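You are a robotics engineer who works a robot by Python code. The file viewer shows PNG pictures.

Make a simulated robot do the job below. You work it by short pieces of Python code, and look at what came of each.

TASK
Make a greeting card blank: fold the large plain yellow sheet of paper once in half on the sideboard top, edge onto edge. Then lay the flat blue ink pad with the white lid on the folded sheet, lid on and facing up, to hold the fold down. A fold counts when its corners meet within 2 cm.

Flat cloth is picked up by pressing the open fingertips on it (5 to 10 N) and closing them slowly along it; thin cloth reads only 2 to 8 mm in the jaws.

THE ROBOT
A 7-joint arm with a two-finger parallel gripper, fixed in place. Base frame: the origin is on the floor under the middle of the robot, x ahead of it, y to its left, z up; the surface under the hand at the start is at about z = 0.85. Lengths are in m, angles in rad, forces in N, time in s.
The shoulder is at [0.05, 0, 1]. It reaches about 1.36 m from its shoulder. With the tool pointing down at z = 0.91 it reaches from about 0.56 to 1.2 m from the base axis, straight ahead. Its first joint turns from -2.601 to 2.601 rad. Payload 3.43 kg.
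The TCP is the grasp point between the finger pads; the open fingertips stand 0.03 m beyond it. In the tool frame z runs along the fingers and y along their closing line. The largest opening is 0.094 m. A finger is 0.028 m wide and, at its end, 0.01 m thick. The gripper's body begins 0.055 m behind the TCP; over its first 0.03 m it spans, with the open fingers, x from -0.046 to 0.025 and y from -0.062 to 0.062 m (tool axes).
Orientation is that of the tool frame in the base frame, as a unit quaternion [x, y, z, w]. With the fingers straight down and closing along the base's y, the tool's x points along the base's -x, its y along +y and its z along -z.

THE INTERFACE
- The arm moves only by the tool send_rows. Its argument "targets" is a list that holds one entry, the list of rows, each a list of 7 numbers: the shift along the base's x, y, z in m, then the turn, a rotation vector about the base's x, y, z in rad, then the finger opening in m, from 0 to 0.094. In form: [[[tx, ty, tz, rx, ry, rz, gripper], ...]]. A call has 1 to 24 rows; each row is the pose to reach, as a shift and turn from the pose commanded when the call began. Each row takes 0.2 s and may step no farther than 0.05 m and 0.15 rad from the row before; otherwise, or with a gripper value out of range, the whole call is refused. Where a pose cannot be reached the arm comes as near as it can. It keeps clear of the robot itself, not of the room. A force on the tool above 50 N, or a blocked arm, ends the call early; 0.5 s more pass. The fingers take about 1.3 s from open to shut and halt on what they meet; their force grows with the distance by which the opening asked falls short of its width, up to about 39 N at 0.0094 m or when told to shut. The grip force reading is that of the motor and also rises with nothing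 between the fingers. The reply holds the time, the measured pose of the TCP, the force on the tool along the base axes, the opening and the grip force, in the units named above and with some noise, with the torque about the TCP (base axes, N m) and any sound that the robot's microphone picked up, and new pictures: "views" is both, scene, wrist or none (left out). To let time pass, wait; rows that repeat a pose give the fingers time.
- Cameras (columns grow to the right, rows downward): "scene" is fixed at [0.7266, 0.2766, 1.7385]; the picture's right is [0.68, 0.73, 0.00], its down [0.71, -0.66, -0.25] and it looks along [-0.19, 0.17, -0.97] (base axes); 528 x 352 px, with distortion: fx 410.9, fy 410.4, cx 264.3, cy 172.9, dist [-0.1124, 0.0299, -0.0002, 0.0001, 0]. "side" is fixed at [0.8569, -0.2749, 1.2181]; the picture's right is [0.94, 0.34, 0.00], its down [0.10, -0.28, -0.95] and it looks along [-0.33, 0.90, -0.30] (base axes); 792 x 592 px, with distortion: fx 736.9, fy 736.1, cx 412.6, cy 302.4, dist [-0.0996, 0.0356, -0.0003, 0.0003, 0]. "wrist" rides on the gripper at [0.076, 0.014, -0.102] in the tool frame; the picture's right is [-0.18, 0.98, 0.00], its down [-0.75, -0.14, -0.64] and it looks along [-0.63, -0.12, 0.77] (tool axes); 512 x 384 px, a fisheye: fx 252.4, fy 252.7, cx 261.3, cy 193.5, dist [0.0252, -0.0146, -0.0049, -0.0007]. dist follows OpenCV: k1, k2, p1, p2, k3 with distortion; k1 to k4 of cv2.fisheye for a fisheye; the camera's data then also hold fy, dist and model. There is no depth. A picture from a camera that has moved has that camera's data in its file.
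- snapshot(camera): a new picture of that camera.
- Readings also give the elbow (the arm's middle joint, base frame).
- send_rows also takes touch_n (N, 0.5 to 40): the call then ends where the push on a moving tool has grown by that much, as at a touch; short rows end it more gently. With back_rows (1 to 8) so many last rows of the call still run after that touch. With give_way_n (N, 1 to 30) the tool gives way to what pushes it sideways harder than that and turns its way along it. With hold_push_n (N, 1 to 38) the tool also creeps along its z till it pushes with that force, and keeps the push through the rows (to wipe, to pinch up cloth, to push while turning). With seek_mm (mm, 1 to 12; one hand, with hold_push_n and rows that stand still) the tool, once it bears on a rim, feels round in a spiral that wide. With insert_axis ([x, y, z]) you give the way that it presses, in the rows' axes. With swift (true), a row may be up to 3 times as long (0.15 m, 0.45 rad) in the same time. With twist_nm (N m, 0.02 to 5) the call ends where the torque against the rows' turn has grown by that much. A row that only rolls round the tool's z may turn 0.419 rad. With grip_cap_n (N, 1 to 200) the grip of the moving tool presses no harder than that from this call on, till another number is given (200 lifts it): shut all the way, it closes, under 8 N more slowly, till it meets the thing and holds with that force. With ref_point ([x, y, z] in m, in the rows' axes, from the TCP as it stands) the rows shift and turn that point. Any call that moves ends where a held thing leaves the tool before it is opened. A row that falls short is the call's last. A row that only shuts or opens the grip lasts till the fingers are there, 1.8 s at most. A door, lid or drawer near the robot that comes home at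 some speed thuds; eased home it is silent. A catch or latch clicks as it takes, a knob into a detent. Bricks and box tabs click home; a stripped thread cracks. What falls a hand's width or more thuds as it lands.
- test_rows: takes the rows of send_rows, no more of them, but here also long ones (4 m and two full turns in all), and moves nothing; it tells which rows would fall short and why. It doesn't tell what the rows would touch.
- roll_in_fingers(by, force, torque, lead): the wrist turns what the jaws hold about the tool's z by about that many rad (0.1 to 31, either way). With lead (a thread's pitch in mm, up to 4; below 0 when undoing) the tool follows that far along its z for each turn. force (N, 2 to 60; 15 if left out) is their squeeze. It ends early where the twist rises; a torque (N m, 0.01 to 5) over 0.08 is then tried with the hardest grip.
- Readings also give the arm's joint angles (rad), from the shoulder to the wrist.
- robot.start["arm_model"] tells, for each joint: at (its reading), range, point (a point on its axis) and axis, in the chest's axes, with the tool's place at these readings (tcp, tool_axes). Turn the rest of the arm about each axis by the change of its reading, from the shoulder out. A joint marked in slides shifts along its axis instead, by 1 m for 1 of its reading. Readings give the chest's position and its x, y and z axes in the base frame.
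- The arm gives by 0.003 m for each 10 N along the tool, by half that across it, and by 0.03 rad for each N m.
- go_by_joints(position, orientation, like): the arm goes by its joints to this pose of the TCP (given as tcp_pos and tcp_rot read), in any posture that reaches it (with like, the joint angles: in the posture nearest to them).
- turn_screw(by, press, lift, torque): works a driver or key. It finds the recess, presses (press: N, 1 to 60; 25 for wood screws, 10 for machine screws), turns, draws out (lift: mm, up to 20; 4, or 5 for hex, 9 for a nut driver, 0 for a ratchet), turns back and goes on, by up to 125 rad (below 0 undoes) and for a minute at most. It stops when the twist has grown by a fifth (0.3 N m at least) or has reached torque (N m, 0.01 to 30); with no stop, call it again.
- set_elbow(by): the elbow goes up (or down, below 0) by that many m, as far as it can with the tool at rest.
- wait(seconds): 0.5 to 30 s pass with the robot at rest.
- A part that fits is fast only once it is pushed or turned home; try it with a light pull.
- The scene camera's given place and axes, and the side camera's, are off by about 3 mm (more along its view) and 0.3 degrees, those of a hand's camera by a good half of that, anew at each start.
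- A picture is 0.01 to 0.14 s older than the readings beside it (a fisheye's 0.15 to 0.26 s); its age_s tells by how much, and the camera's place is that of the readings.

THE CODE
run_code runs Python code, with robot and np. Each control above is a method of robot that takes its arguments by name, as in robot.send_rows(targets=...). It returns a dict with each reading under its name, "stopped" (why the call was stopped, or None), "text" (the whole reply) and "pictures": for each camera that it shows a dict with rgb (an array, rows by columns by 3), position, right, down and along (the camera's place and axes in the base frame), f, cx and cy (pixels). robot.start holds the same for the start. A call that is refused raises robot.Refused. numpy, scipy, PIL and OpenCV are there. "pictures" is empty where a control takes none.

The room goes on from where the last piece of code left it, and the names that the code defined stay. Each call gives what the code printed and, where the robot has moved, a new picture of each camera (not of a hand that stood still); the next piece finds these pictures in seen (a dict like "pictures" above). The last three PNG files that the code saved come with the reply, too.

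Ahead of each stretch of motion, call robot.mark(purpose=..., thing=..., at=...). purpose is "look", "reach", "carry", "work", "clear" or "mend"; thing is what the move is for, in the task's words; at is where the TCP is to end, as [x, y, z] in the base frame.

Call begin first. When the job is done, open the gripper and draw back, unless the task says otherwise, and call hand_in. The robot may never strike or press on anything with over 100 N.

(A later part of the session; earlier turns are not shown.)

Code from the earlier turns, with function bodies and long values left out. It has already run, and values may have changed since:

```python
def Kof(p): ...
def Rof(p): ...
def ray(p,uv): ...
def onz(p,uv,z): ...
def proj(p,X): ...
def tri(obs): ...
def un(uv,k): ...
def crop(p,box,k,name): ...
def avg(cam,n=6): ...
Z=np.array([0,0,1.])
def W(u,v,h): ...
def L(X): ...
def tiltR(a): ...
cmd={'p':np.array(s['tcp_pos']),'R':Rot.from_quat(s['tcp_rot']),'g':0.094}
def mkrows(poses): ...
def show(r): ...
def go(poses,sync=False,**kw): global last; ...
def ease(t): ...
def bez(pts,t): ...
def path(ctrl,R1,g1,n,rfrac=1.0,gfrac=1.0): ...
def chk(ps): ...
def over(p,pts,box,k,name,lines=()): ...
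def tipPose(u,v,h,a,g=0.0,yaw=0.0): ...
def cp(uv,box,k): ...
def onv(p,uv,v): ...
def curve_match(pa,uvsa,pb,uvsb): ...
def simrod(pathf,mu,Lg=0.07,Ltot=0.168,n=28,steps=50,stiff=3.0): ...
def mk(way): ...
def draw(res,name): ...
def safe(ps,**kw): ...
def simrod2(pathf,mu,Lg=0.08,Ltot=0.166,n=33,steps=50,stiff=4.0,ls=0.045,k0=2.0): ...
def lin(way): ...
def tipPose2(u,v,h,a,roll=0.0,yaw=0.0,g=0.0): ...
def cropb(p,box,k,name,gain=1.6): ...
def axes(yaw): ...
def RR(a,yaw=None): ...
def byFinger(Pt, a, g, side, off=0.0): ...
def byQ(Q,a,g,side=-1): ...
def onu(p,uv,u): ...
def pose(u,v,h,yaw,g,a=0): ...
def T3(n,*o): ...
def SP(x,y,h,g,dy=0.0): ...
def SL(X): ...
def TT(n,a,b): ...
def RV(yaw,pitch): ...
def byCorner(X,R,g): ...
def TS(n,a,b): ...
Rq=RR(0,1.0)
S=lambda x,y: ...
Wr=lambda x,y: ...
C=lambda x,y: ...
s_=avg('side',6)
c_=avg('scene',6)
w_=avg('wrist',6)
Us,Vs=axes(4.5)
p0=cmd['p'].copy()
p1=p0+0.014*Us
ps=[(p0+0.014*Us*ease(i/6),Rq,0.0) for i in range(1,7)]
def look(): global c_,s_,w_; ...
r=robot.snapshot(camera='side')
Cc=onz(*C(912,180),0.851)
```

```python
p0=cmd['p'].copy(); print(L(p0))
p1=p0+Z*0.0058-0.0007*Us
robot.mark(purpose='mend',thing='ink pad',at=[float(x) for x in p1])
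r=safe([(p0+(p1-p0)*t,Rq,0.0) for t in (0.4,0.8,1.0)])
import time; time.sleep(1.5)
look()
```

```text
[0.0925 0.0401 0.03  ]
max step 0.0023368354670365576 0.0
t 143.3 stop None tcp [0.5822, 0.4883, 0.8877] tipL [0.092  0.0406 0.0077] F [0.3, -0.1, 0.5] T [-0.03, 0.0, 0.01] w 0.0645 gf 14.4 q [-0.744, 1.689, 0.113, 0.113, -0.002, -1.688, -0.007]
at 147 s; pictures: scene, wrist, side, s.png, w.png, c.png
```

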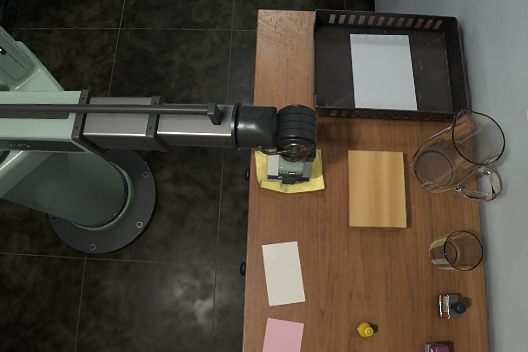

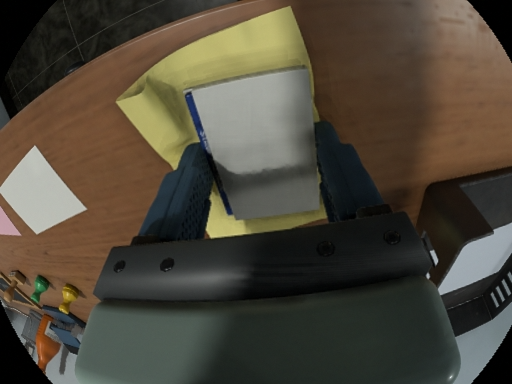

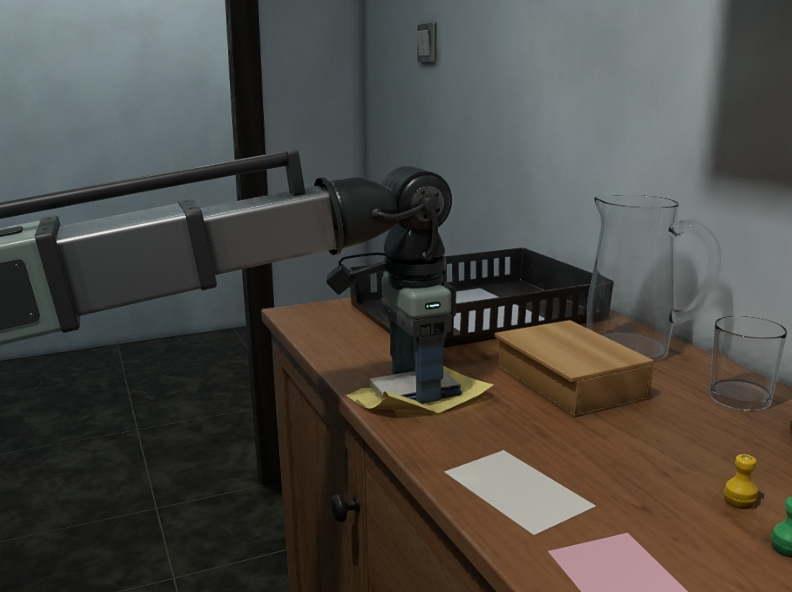

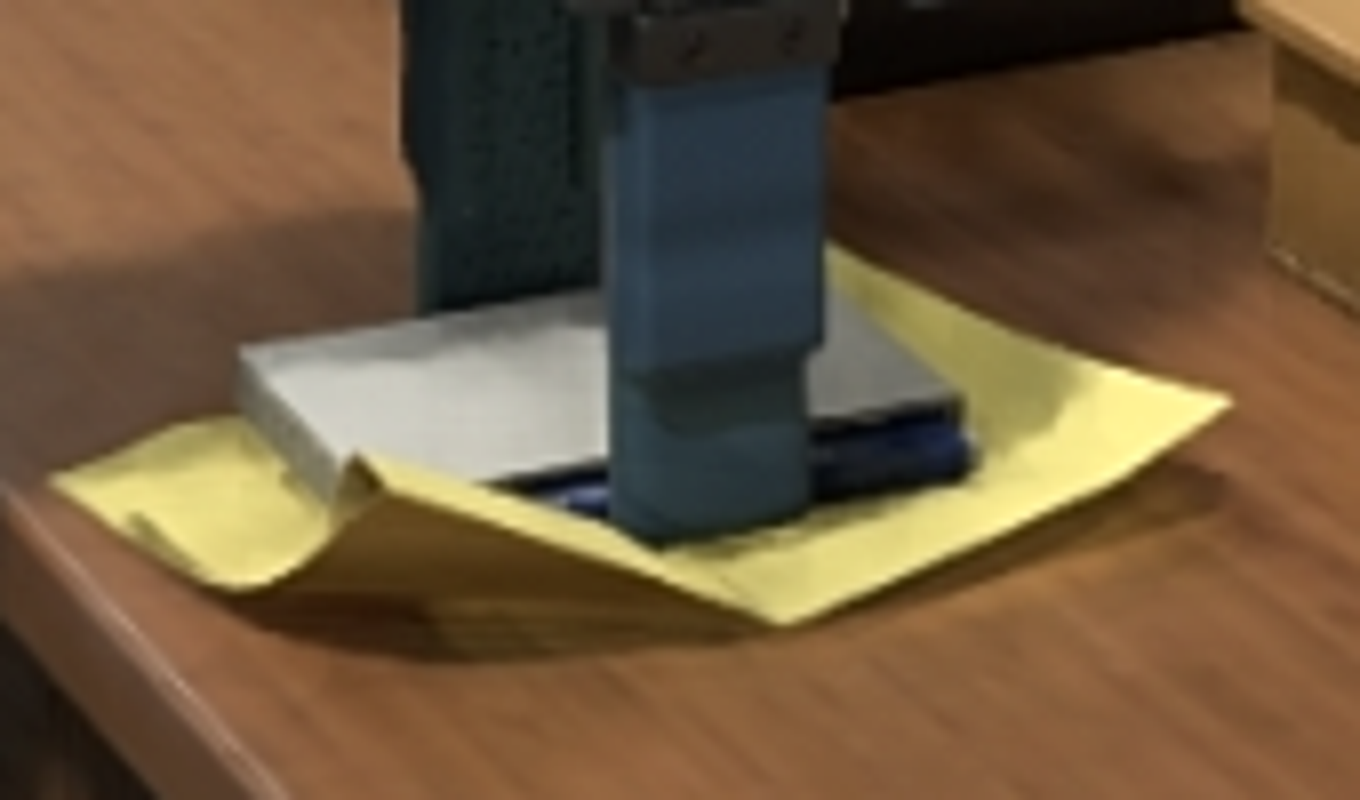

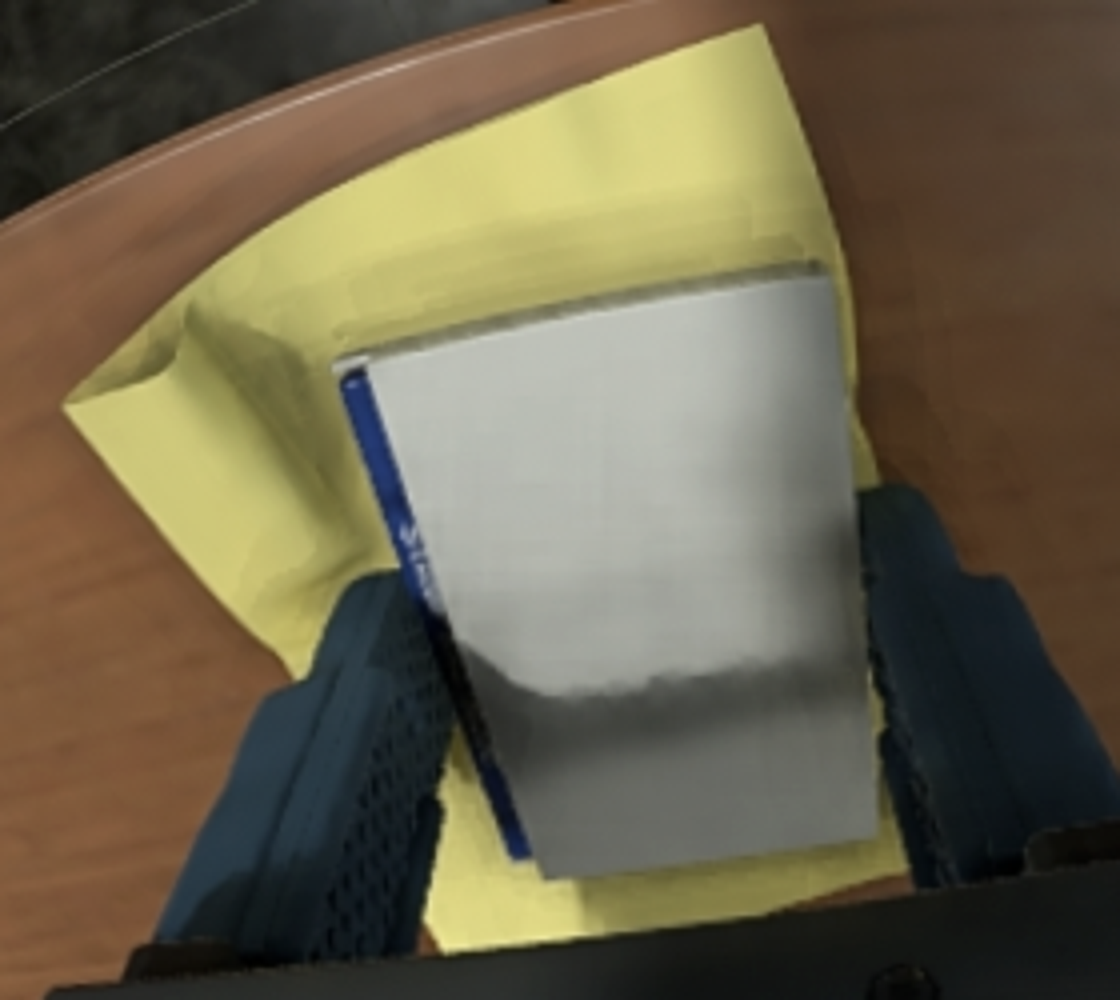

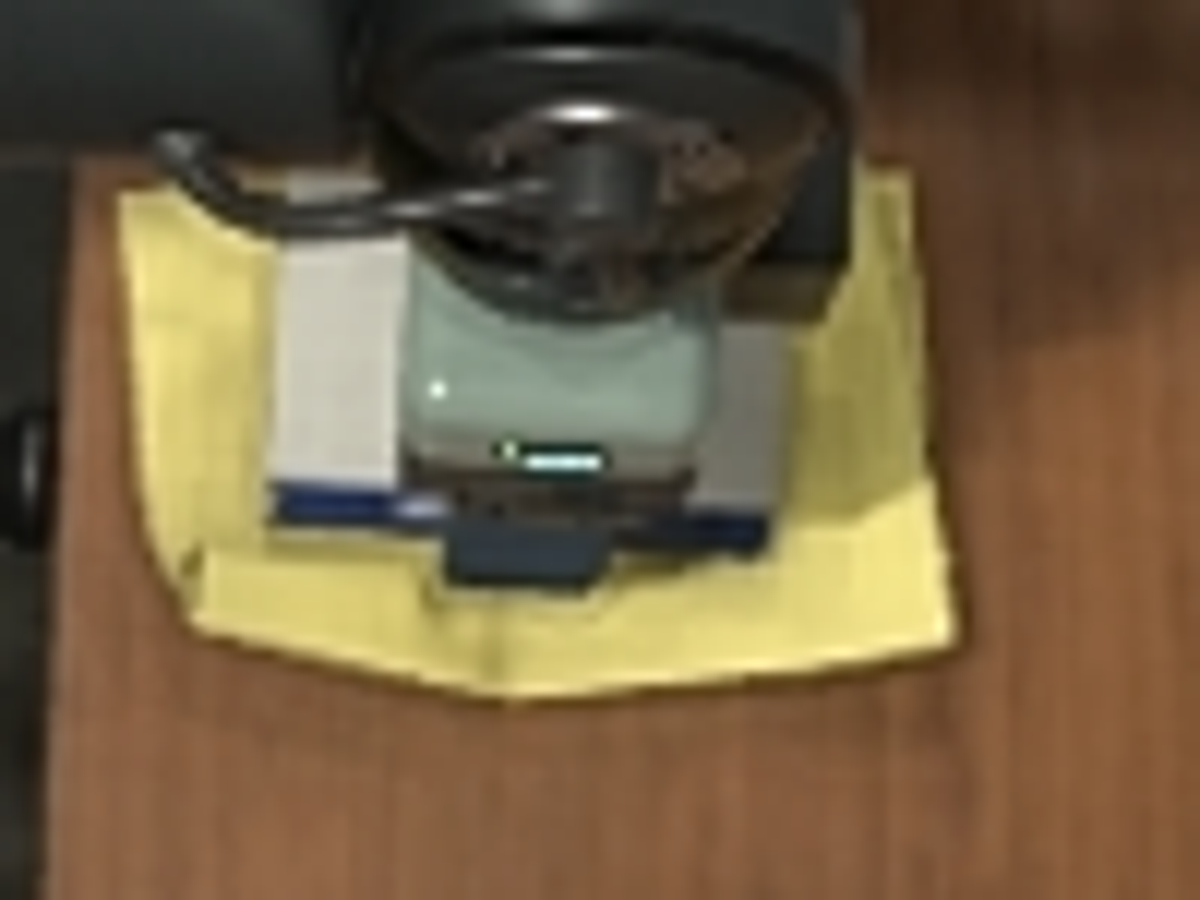

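```python
Aa=T3('A',S(46,481),Wr(764,22),C(117,194))
K1=T3('K1',S(385,488),C(190,626),Wr(62,406))
T3('hump',S(355,455),Wr(170,370),C(203,548))
Km_=T3('Kmid',S(785,626),C(510,703))
K2=T3('K2',S(1235,401),C(958,642))
Cc=onz(*C(913,172),0.851);print('C',L(Cc))
curve_match(s_,[S(828,243)[1],S(950,310)[1],S(1090,368)[1]],c_,[C(*q)[1] for q in ((850,130),(872,190),(900,300),(925,430),(945,550))])
for h in (0.005,0.01,0.015): print('B edge',L(onz(*Wr(905,873),0.85+h)),L(onz(*Wr(800,905),0.85+h)))
cropb(w_,(250,150,350,250),10,'w.png',1.8)
cropb(s_,(340,375,400,420),20,'s.png',1.3)
cropb(c_,(300,135,335,175),24,'c.png',1.6)
```

```text
A [ 0.0643 -0.0401  0.0009] [0.0027, 0.0006, 0.0022]
K1 [ 0.1529 -0.0176  0.0327] [0.0021, 0.0021, 0.0008]
hump [ 0.1381 -0.0169  0.0313] [0.0023, 0.0009, 0.0019]
Kmid [0.1564 0.0408 0.0036] [0.0018, 0.0018]
K2 [0.1411 0.12   0.0185] [0.0015, 0.0015]
C [0.0457 0.1076 0.001 ]
[0.0503 0.0973 0.0127] [0.0, 0.0]
[0.0769 0.1061 0.0101] [0.0, 0.0]
[0.1105 0.1136 0.0125] [0.0, 0.0]
B edge [0.053 0.105 0.005] [0.0737 0.1103 0.005 ]
B edge [0.054  0.0997 0.01  ] [0.0739 0.1047 0.01  ]
B edge [0.055  0.0943 0.015 ] [0.0741 0.0991 0.015 ]
at 147 s; pictures: w.png, s.png, c.png
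```

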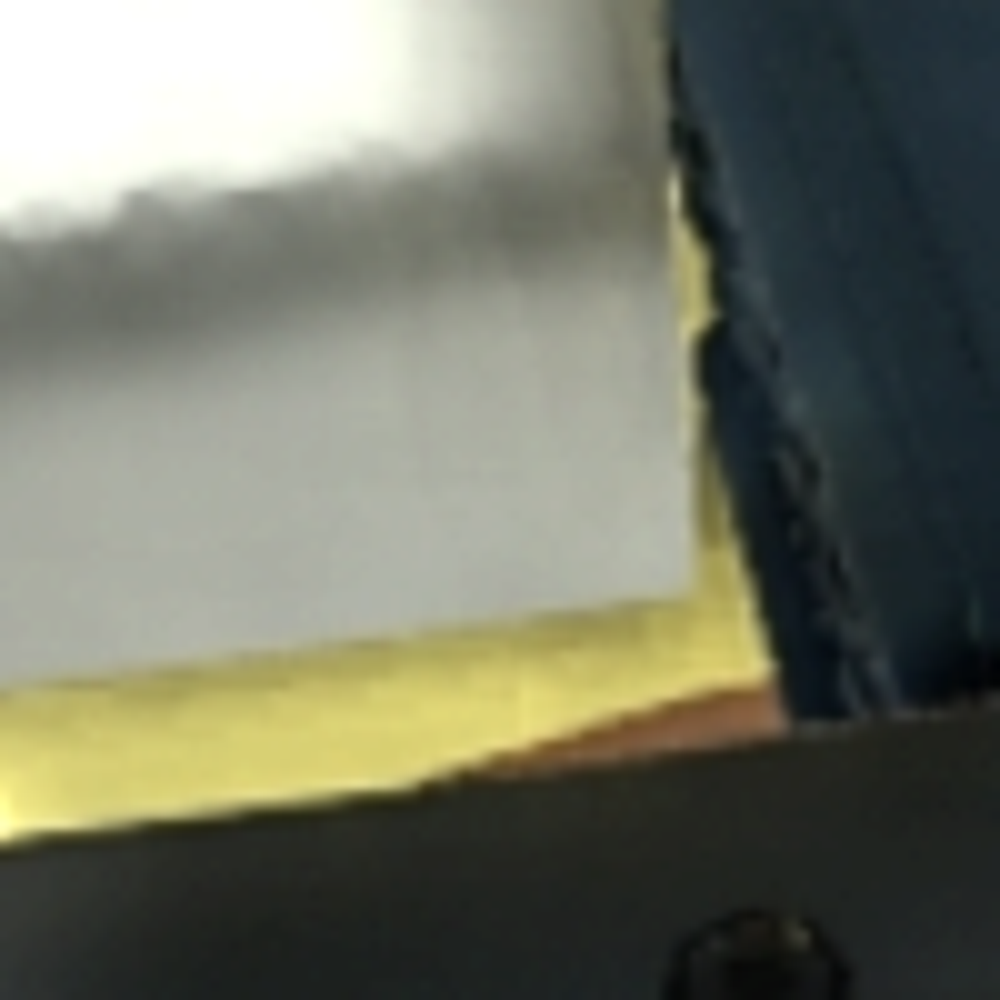

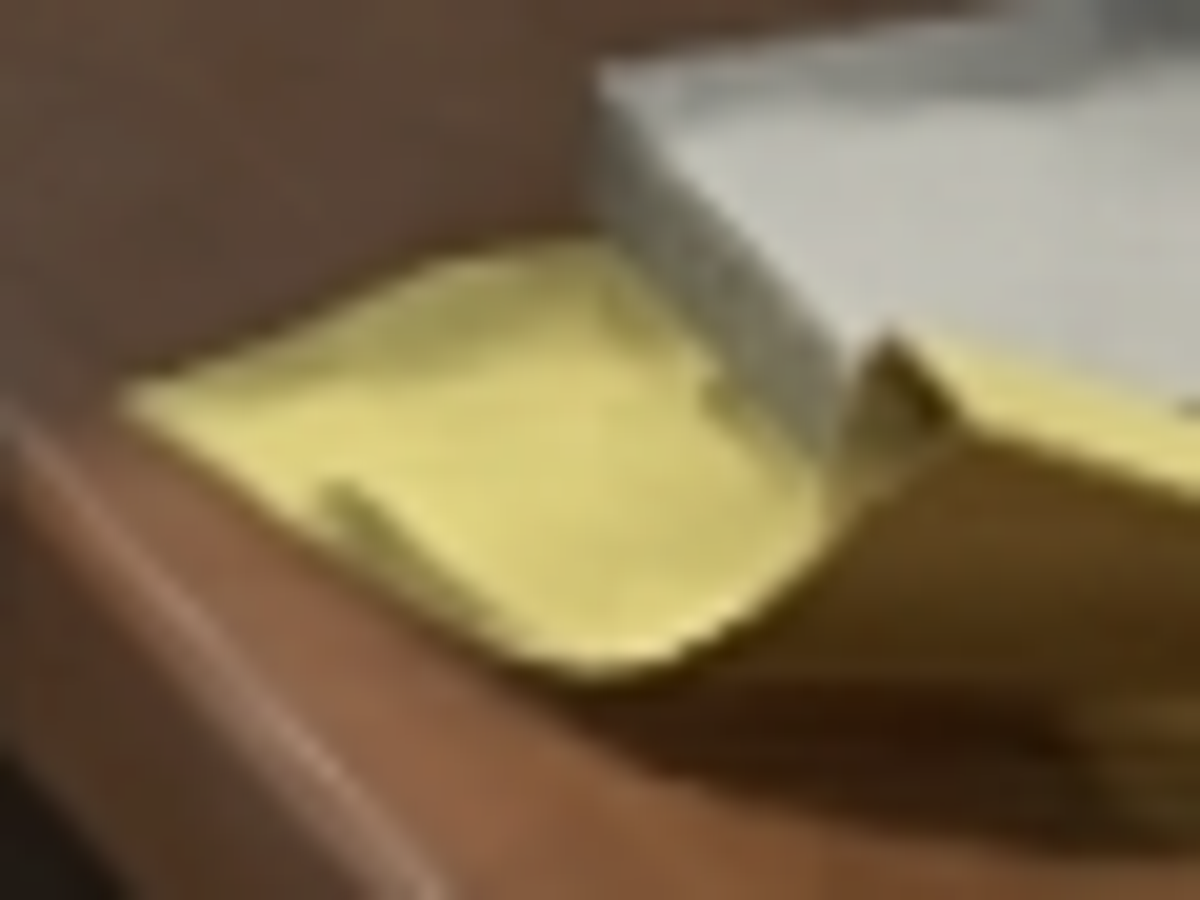

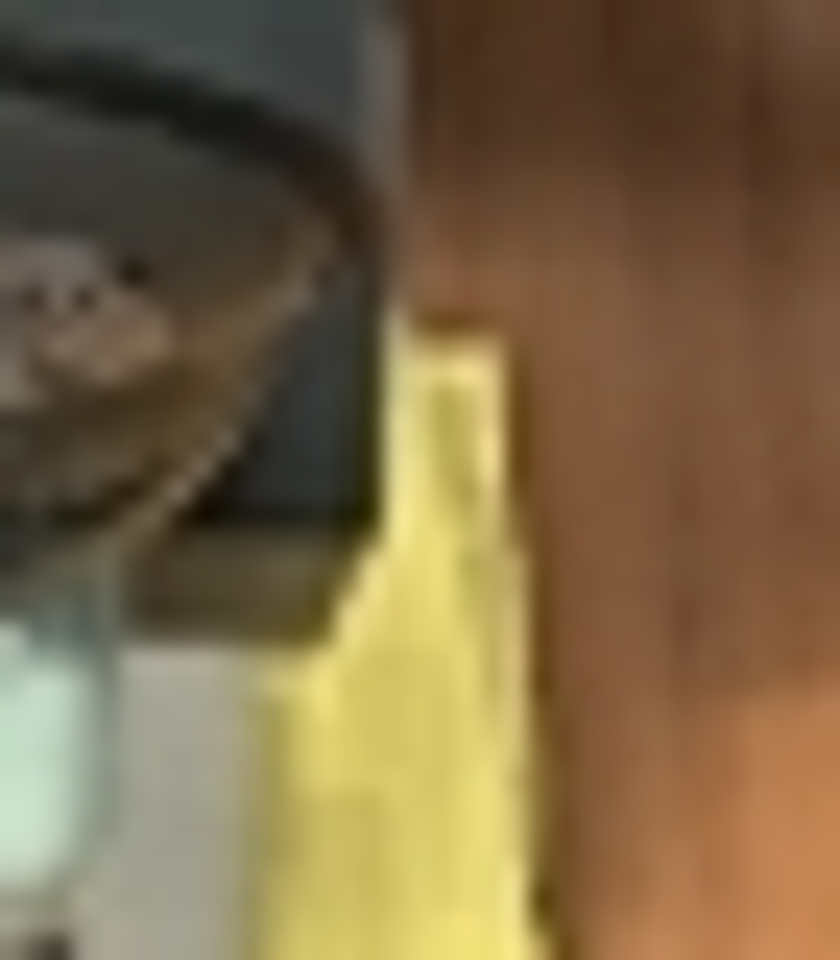

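```python
p0=cmd['p'].copy()
p1=p0+Z*0.06
robot.mark(purpose='mend',thing='ink pad',at=[float(x) for x in p1])
r=safe([(p0+Z*0.06*ease(i/9),Rq,0.0) for i in range(1,10)])
time.sleep(1.0)
look()
```

```text
max step 0.009958847736625476 0.0
t 149.1 stop None tcp [0.5798, 0.4882, 0.9456] tipL [0.0905 0.0388 0.0656] F [-0.4, 0.2, -0.1] T [-0.01, 0.02, -0.01] w 0.0645 gf 14.5 q [-0.744, 1.772, 0.117, 0.117, -0.002, -1.77, -0.007]
at 152 s; pictures: scene, wrist, side, s.png, w.png, c.png
```

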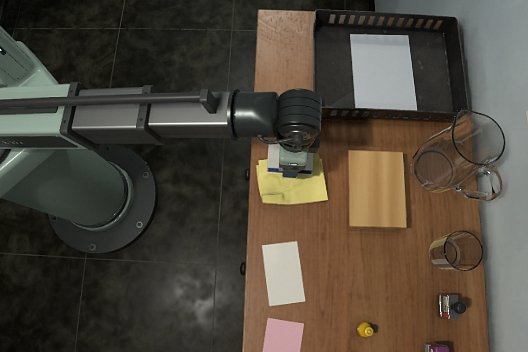

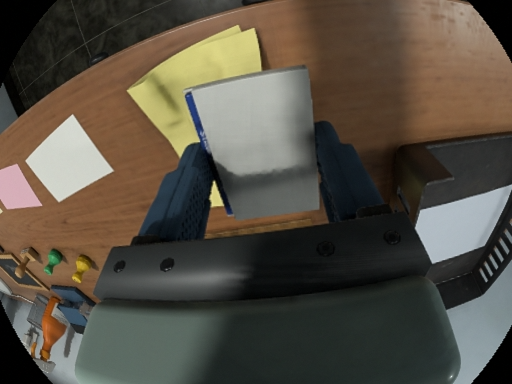

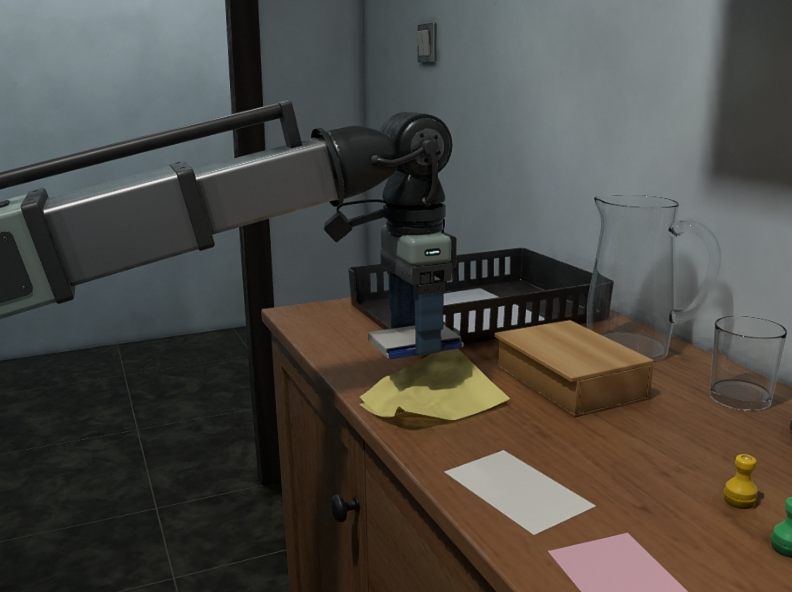

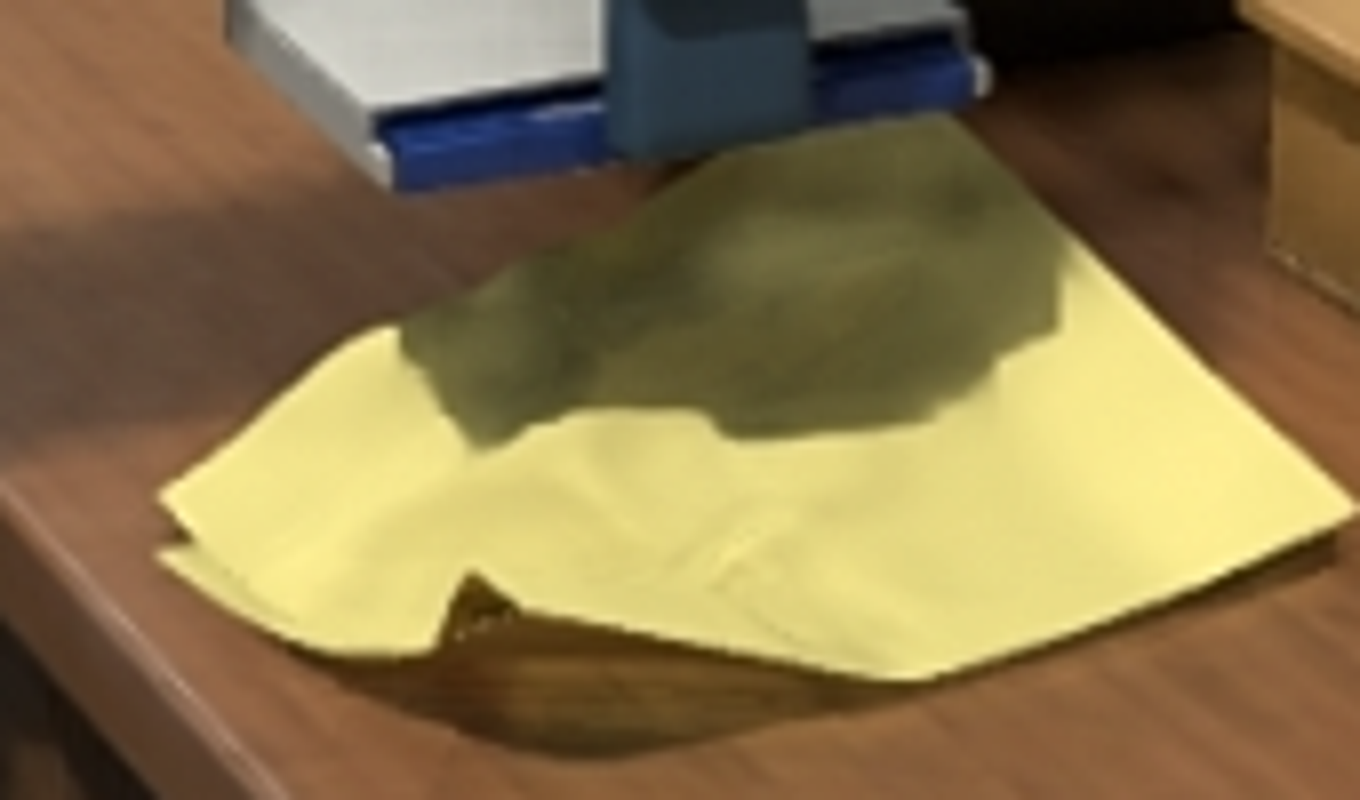

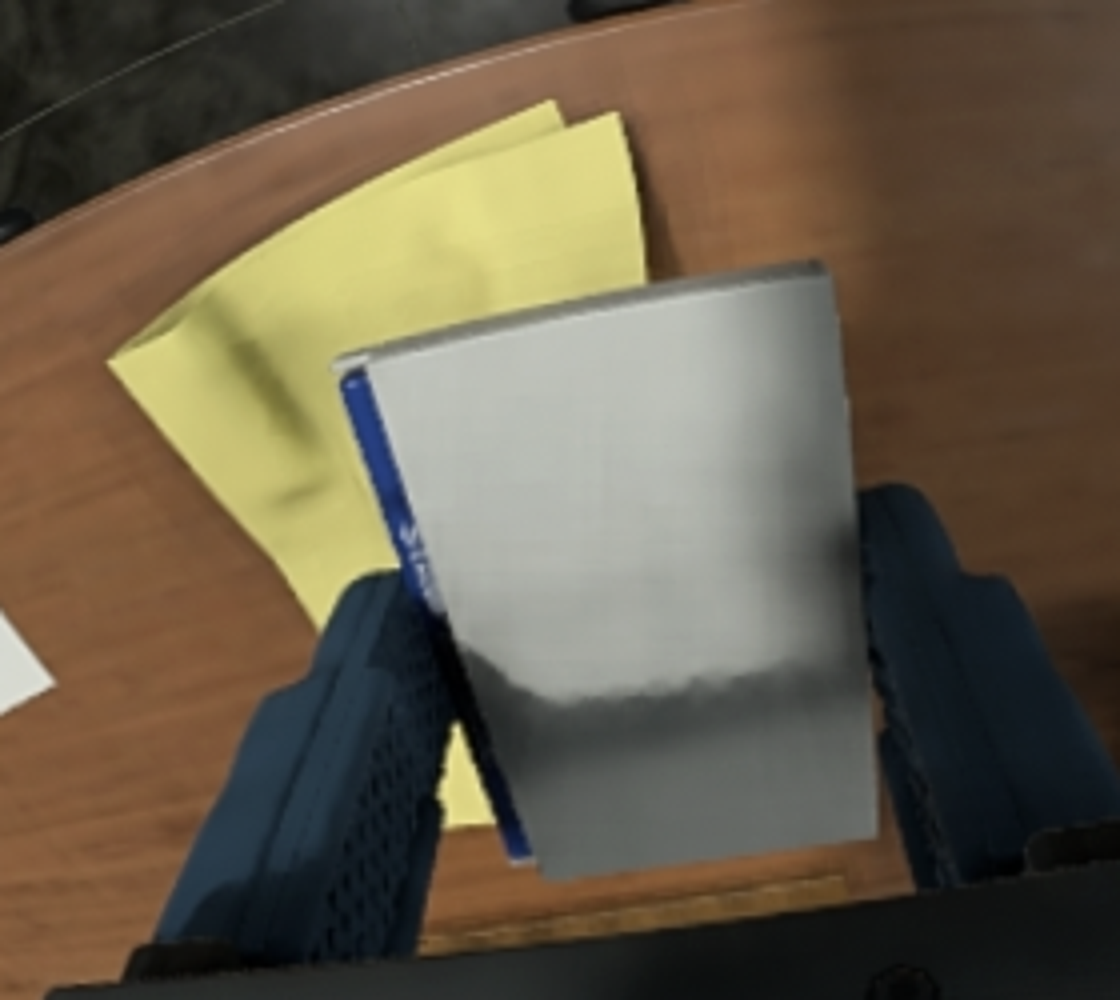

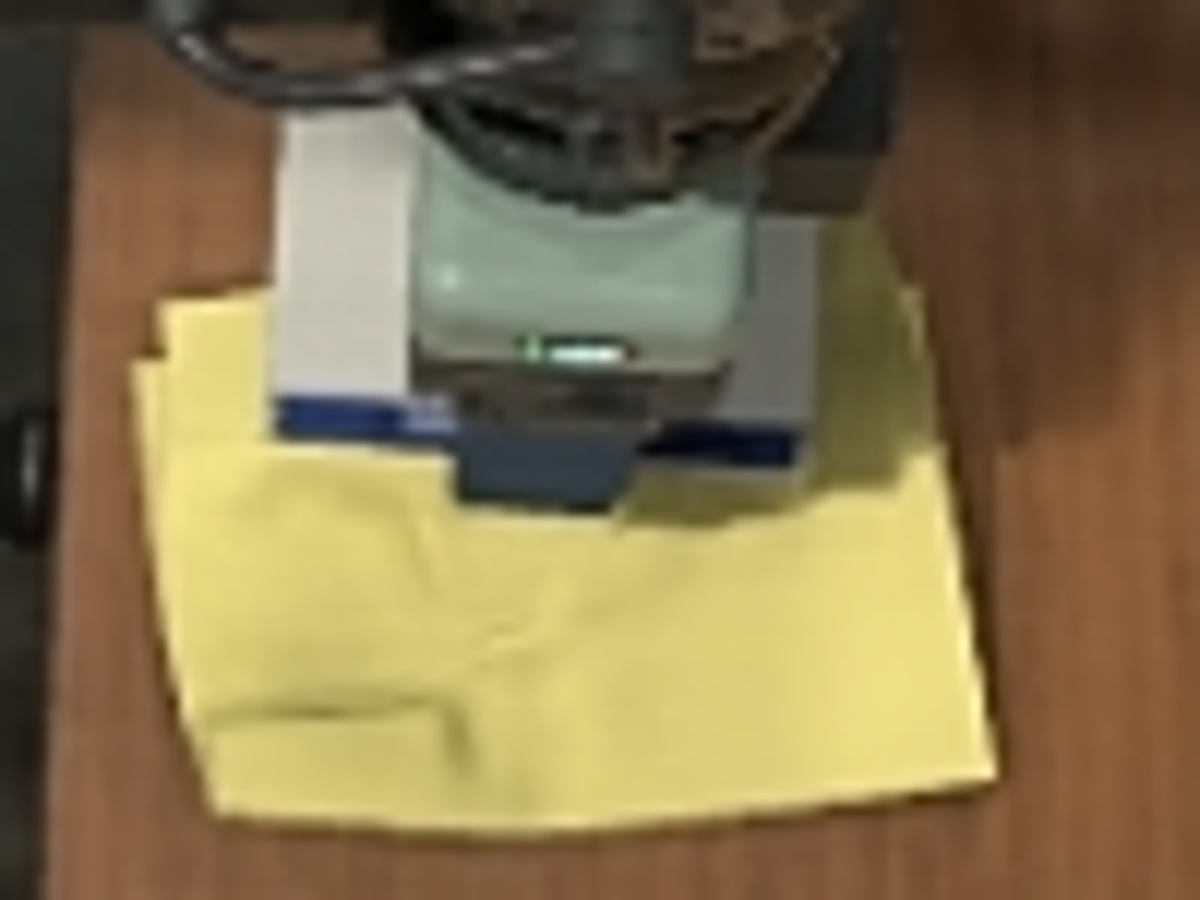

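```python
Aa=T3('A',S(156,497),Wr(619,111),C(158,300))
Dd=T3('D',S(154,556),Wr(553,98),C(131,361))
K1=T3('K1',S(520,610),C(216,812),Wr(106,361))
T3('hump',S(470,570),Wr(180,325),C(205,725))
Km_=T3('Kmid',S(925,682),C(530,834),Wr(270,555))
K2=T3('K2',S(1366,511),C(998,776))
Cc=onz(*C(918,288),0.851);print('C',L(Cc), np.linalg.norm(Cc-Dd),np.linalg.norm(Cc-K2))
print('AD',np.linalg.norm(Aa-Dd),L(Aa)-L(Dd))
print('+v edge');curve_match(s_,[S(955,117)[1],S(1070,235)[1],S(1220,375)[1]],c_,[C(*q)[1] for q in ((850,150),(875,220),(910,330),(942,460),(970,630))])
print('open edge');curve_match(w_,[Wr(634,170)[1],Wr(643,230)[1],Wr(647,280)[1]],s_,[S(*q)[1] for q in ((156,497),(250,420),(345,345),(395,322),(520,260),(590,238),(720,152))])
cropb(s_,(350,320,520,430),8,'s.png',2.0)
```

```text
A [ 0.085  -0.0294  0.005 ] [0.0027, 0.001, 0.0029]
D [ 0.0963 -0.0337  0.0012] [0.0028, 0.0008, 0.0027]
K1 [ 0.1848 -0.0105  0.0273] [0.002, 0.0018, 0.0009]
hump [ 0.1687 -0.0125  0.0261] [0.0031, 0.0015, 0.0032]
Kmid [0.1798 0.0483 0.0029] [0.0049, 0.0036, 0.0018]
K2 [0.1631 0.13   0.0084] [0.0016, 0.0016]
C [0.0686 0.1098 0.001 ] 0.14611143710752975 0.09695284320285383
AD 0.012691812242440141 [-0.0113  0.0043  0.0039]
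+v edge
[0.0863 0.1018 0.0463] [0.0, 0.0]
[0.1074 0.1111 0.0334] [0.0, 0.0]
[0.1387 0.1203 0.0216] [0.0001, 0.0001]
open edge
[ 0.0833 -0.018   0.0091] [0.0, 0.0]
[ 0.0834 -0.0077  0.016 ] [0.0, 0.0]
[0.0841 0.0003 0.0216] [0.0, 0.0]
at 152 s; pictures: s.png
```

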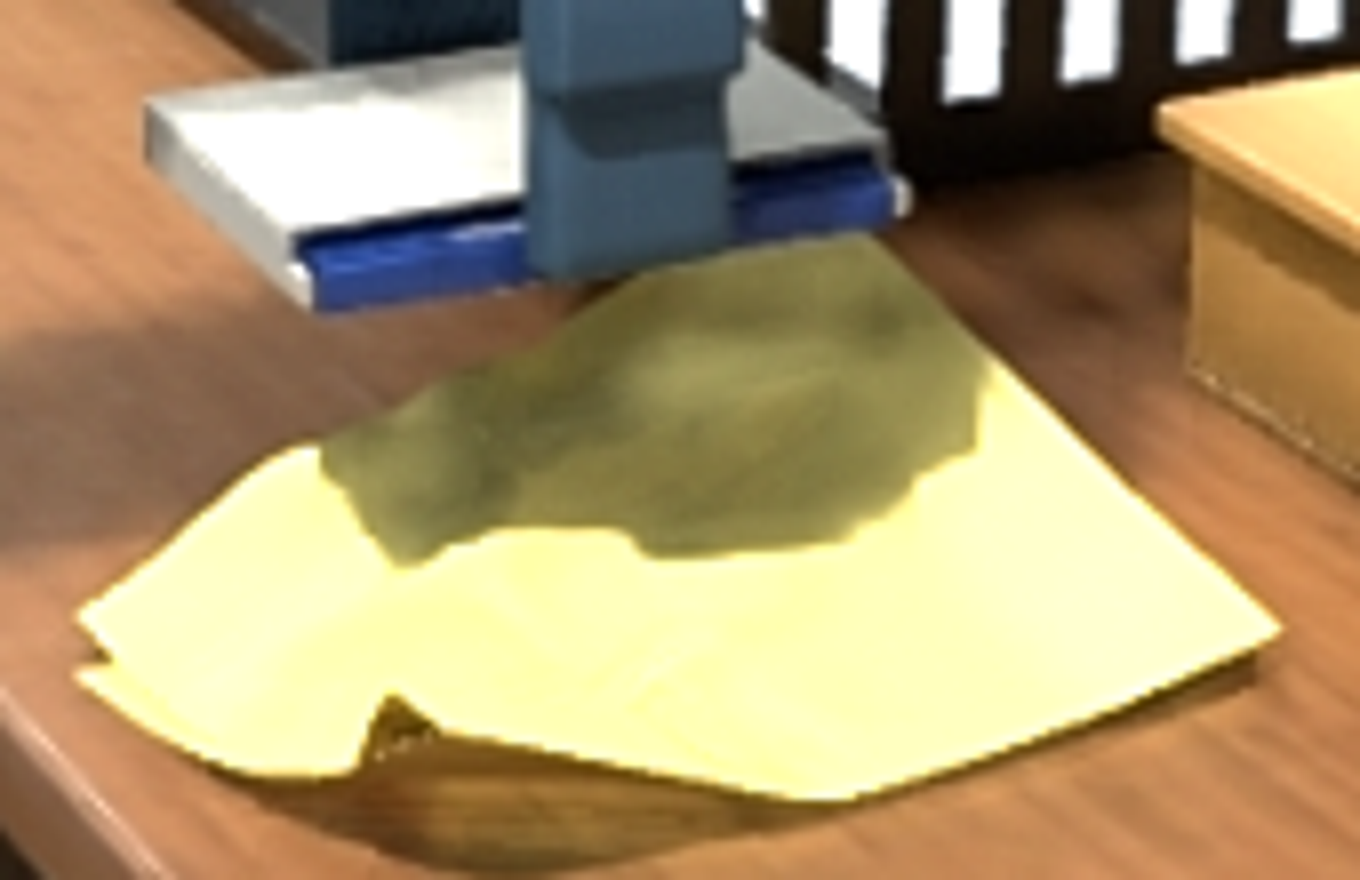

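```python
Us,Vs=axes(12)
Rq=RR(0,12)
cen=W(0.0929,0.0524,0)
robot.mark(purpose='mend',thing='ink pad',at=[float(x) for x in cen+Z*0.0364])
ps=[]
p0=cmd['p'].copy()
pa=cen+0.008*Us+Z*(0.064+0.03)
for i in (1,2,3,4):
    e=ease(i/4); ps.append((p0+(pa-p0)*e+Z*0.003*np.sin(np.pi*e),RR(0,1+11*e),0.0))
for h in (0.059,0.052,0.045,0.038,0.031,0.025,0.021,0.020):
    ps.append((cen+0.008*((h-0.006)/0.058)**2*Us+Z*(h+0.03),Rq,0.0))
r=safe(ps)
time.sleep(0.7)
def look():
    global s_,c_,w_
    s_=avg('side',6); c_=avg('scene',6); w_=avg('wrist',6)
    cropb(s_,(350,335,520,435),8,'s.png',1.4)
    cropb(w_,(100,0,380,250),4,'w.png',1.1)
    cropb(c_,(245,135,345,210),12,'c.png',1.1)
S=lambda x,y:(s_,cp((x,y),(350,335),8))
look()
```

```text
max step 0.007191385778419327 0.06599526234103557
t 154.8 stop None tcp [0.5922, 0.4956, 0.901] tipL [0.0933 0.053  0.021 ] F [-0.2, 0.5, 0.1] T [-0.02, -0.04, -0.04] w 0.0645 gf 14.5 q [-0.742, 1.707, 0.12, 0.12, 0.0, -1.705, -0.199]
at 157 s; pictures: scene, wrist, side, s.png, w.png, c.png
```

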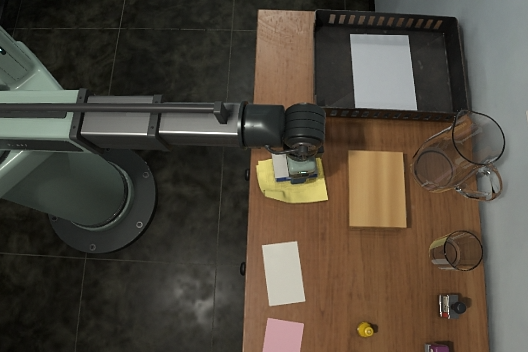

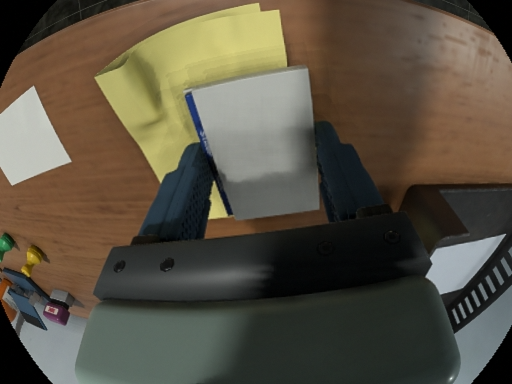

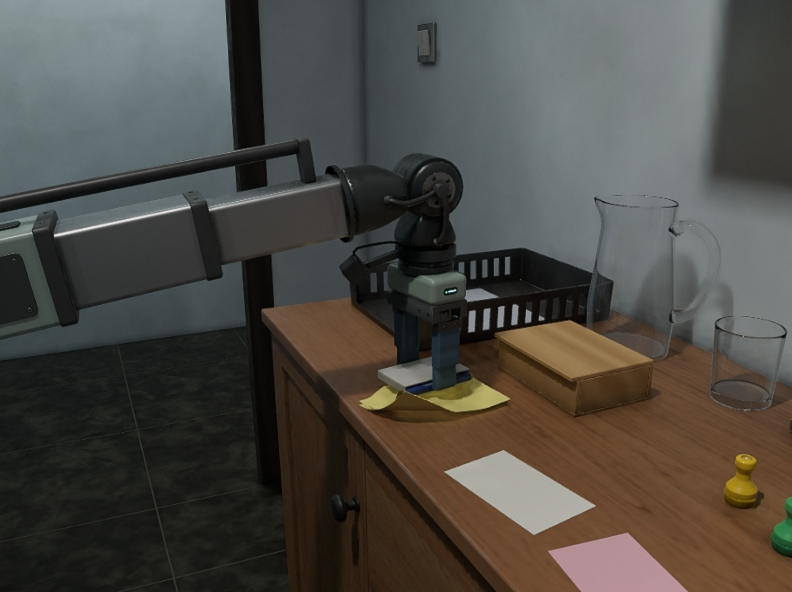

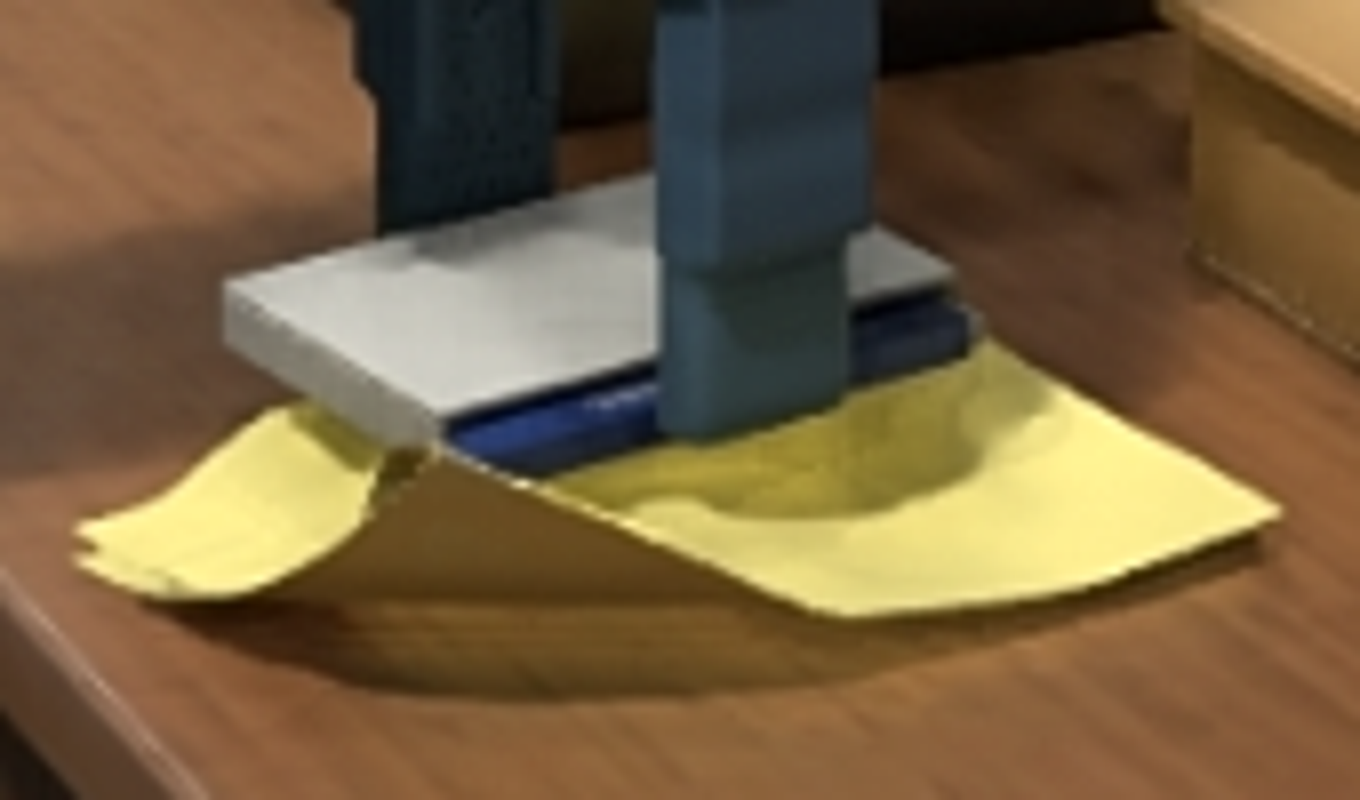

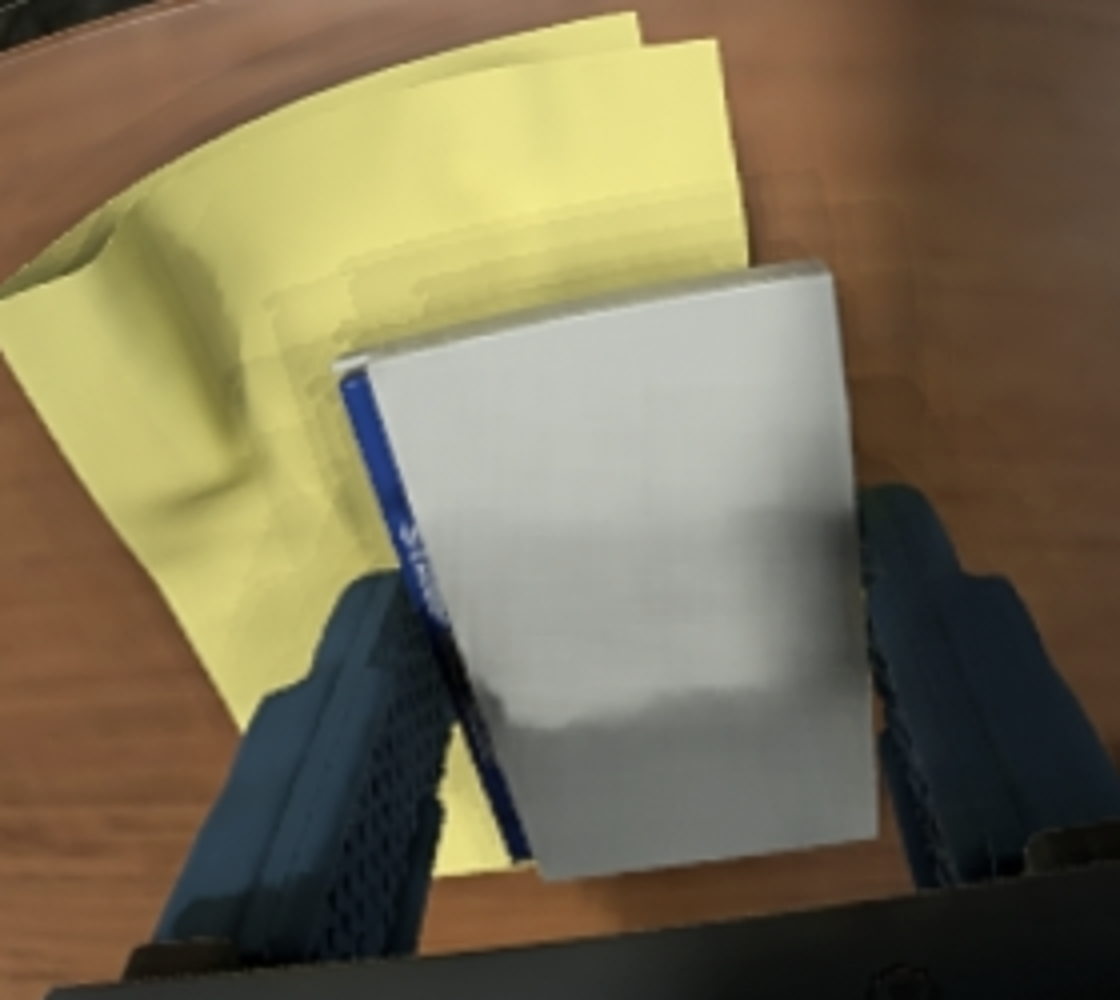

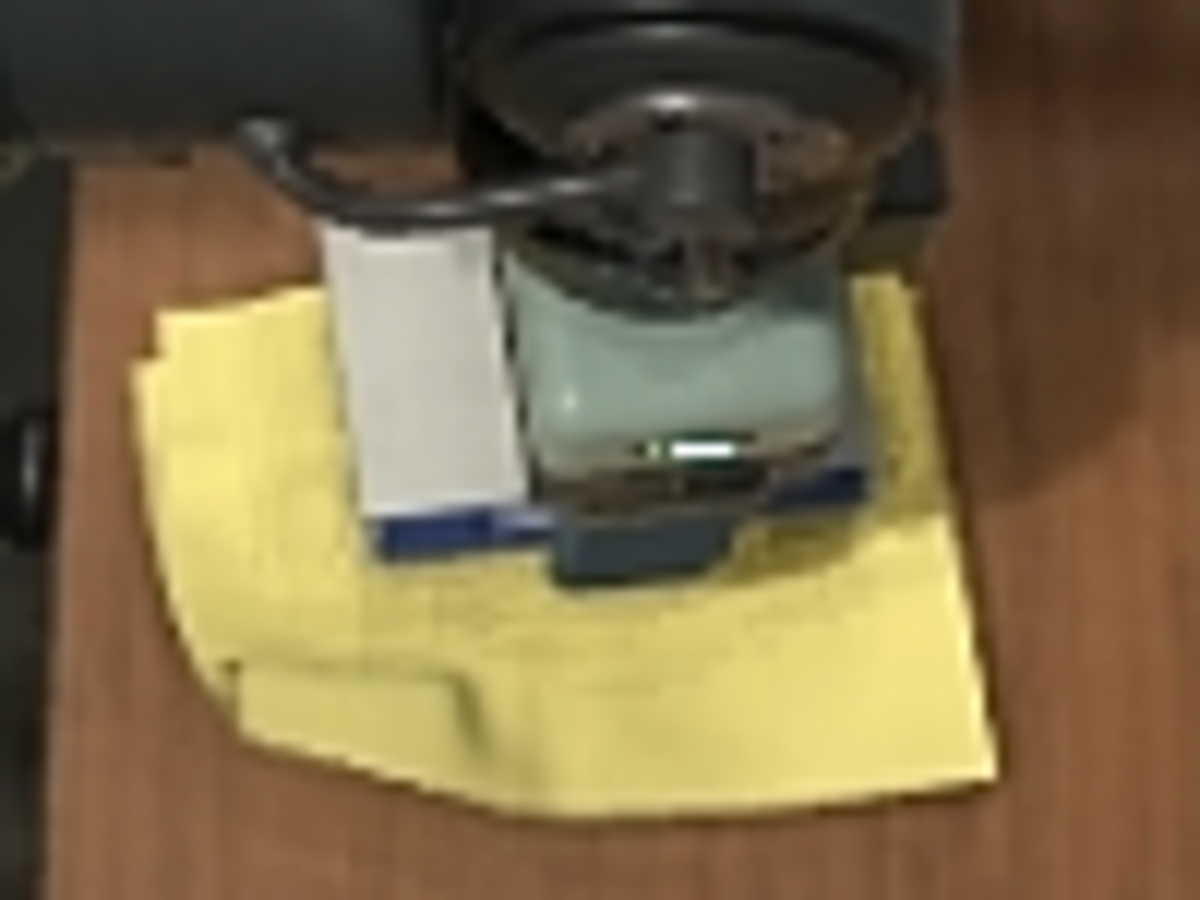

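```python
Aa=T3('A',S(73,527),Wr(717,38),C(156,312))
Dd=T3('D',S(73,557),Wr(636,11),C(131,362))
K1=T3('K1',S(435,447),C(240,735),Wr(-22,308))
Km_=T3('Kmid',S(840,617),C(560,820))
K2=T3('K2',S(1284,514),C(998,777))
Cc=onz(*C(920,288),0.851);print('C',L(Cc))
print('AD',np.linalg.norm(Aa-Dd),L(Aa)-L(Dd))
print('open edge');curve_match(w_,[Wr(730,140)[1],Wr(741,200)[1],Wr(748,262)[1]],s_,[S(*q)[1] for q in ((73,527),(150,498),(210,458),(265,412),(310,398),(350,388))])
T3('pad corner',S(222,281),Wr(832,274))
for h in (0.008,0.012,0.016): print(L(onz(*C(897,272),0.85+h)))
cropb(c_,(305,145,335,175),28,'c.png',1.6)
```

```text
A [ 0.0864 -0.0303  0.001 ] [0.0025, 0.0007, 0.0024]
D [ 0.0972 -0.0339  0.0017] [0.0026, 0.0004, 0.0025]
K1 [ 0.1748 -0.0069  0.0464] [0.0018, 0.0019, 0.0006]
Kmid [0.1792 0.0509 0.0133] [0.0017, 0.0017]
K2 [0.1631 0.1299 0.0079] [0.0014, 0.0014]
C [0.0685 0.1101 0.001 ]
AD 0.01141696399079016 [-0.0108  0.0036 -0.0006]
open edge
[ 0.0833 -0.0152  0.0015] [0.0, 0.0]
[ 0.0816 -0.0067  0.0045] [0.0, 0.0]
[0.0805 0.0016 0.0091] [0.0, 0.0]
pad corner [ 0.0726 -0.0003  0.0298] [0.0012, 0.0012]
[0.068  0.1048 0.008 ]
[0.0693 0.1044 0.012 ]
[0.0705 0.1039 0.016 ]
at 157 s; pictures: c.png
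```

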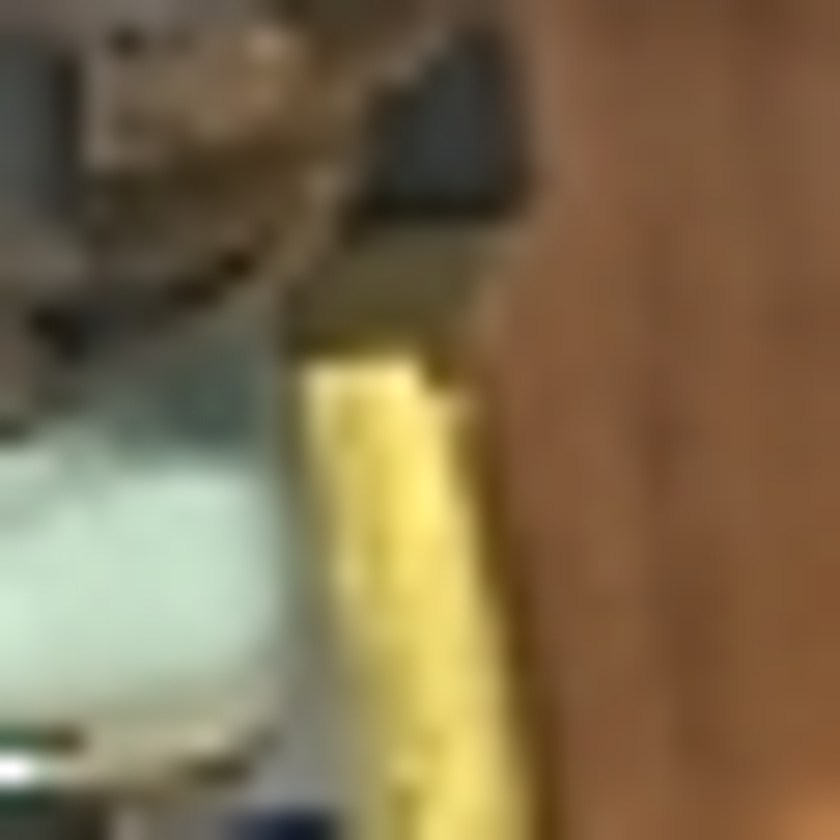

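```python
robot.mark(purpose='carry',thing='ink pad',at=[float(x) for x in cen+Z*0.0365])
ps=[(cen+Z*(h+0.03),Rq,0.0) for h in (0.017,0.014,0.011,0.009,0.0075,0.0065,0.0058)]
r=safe(ps,touch_n=3)
time.sleep(0.7)
look()
```

```text
max step 0.0030359941013970433 0.0
t 159.0 stop None tcp [0.5912, 0.4953, 0.8867] tipL [0.0929 0.052  0.0067] F [-0.9, 0.2, 0.7] T [-0.03, 0.01, -0.04] w 0.0645 gf 14.8 q [-0.742, 1.688, 0.119, 0.119, 0.0, -1.686, -0.197]
at 162 s; pictures: scene, wrist, side, s.png, w.png, c.png
```

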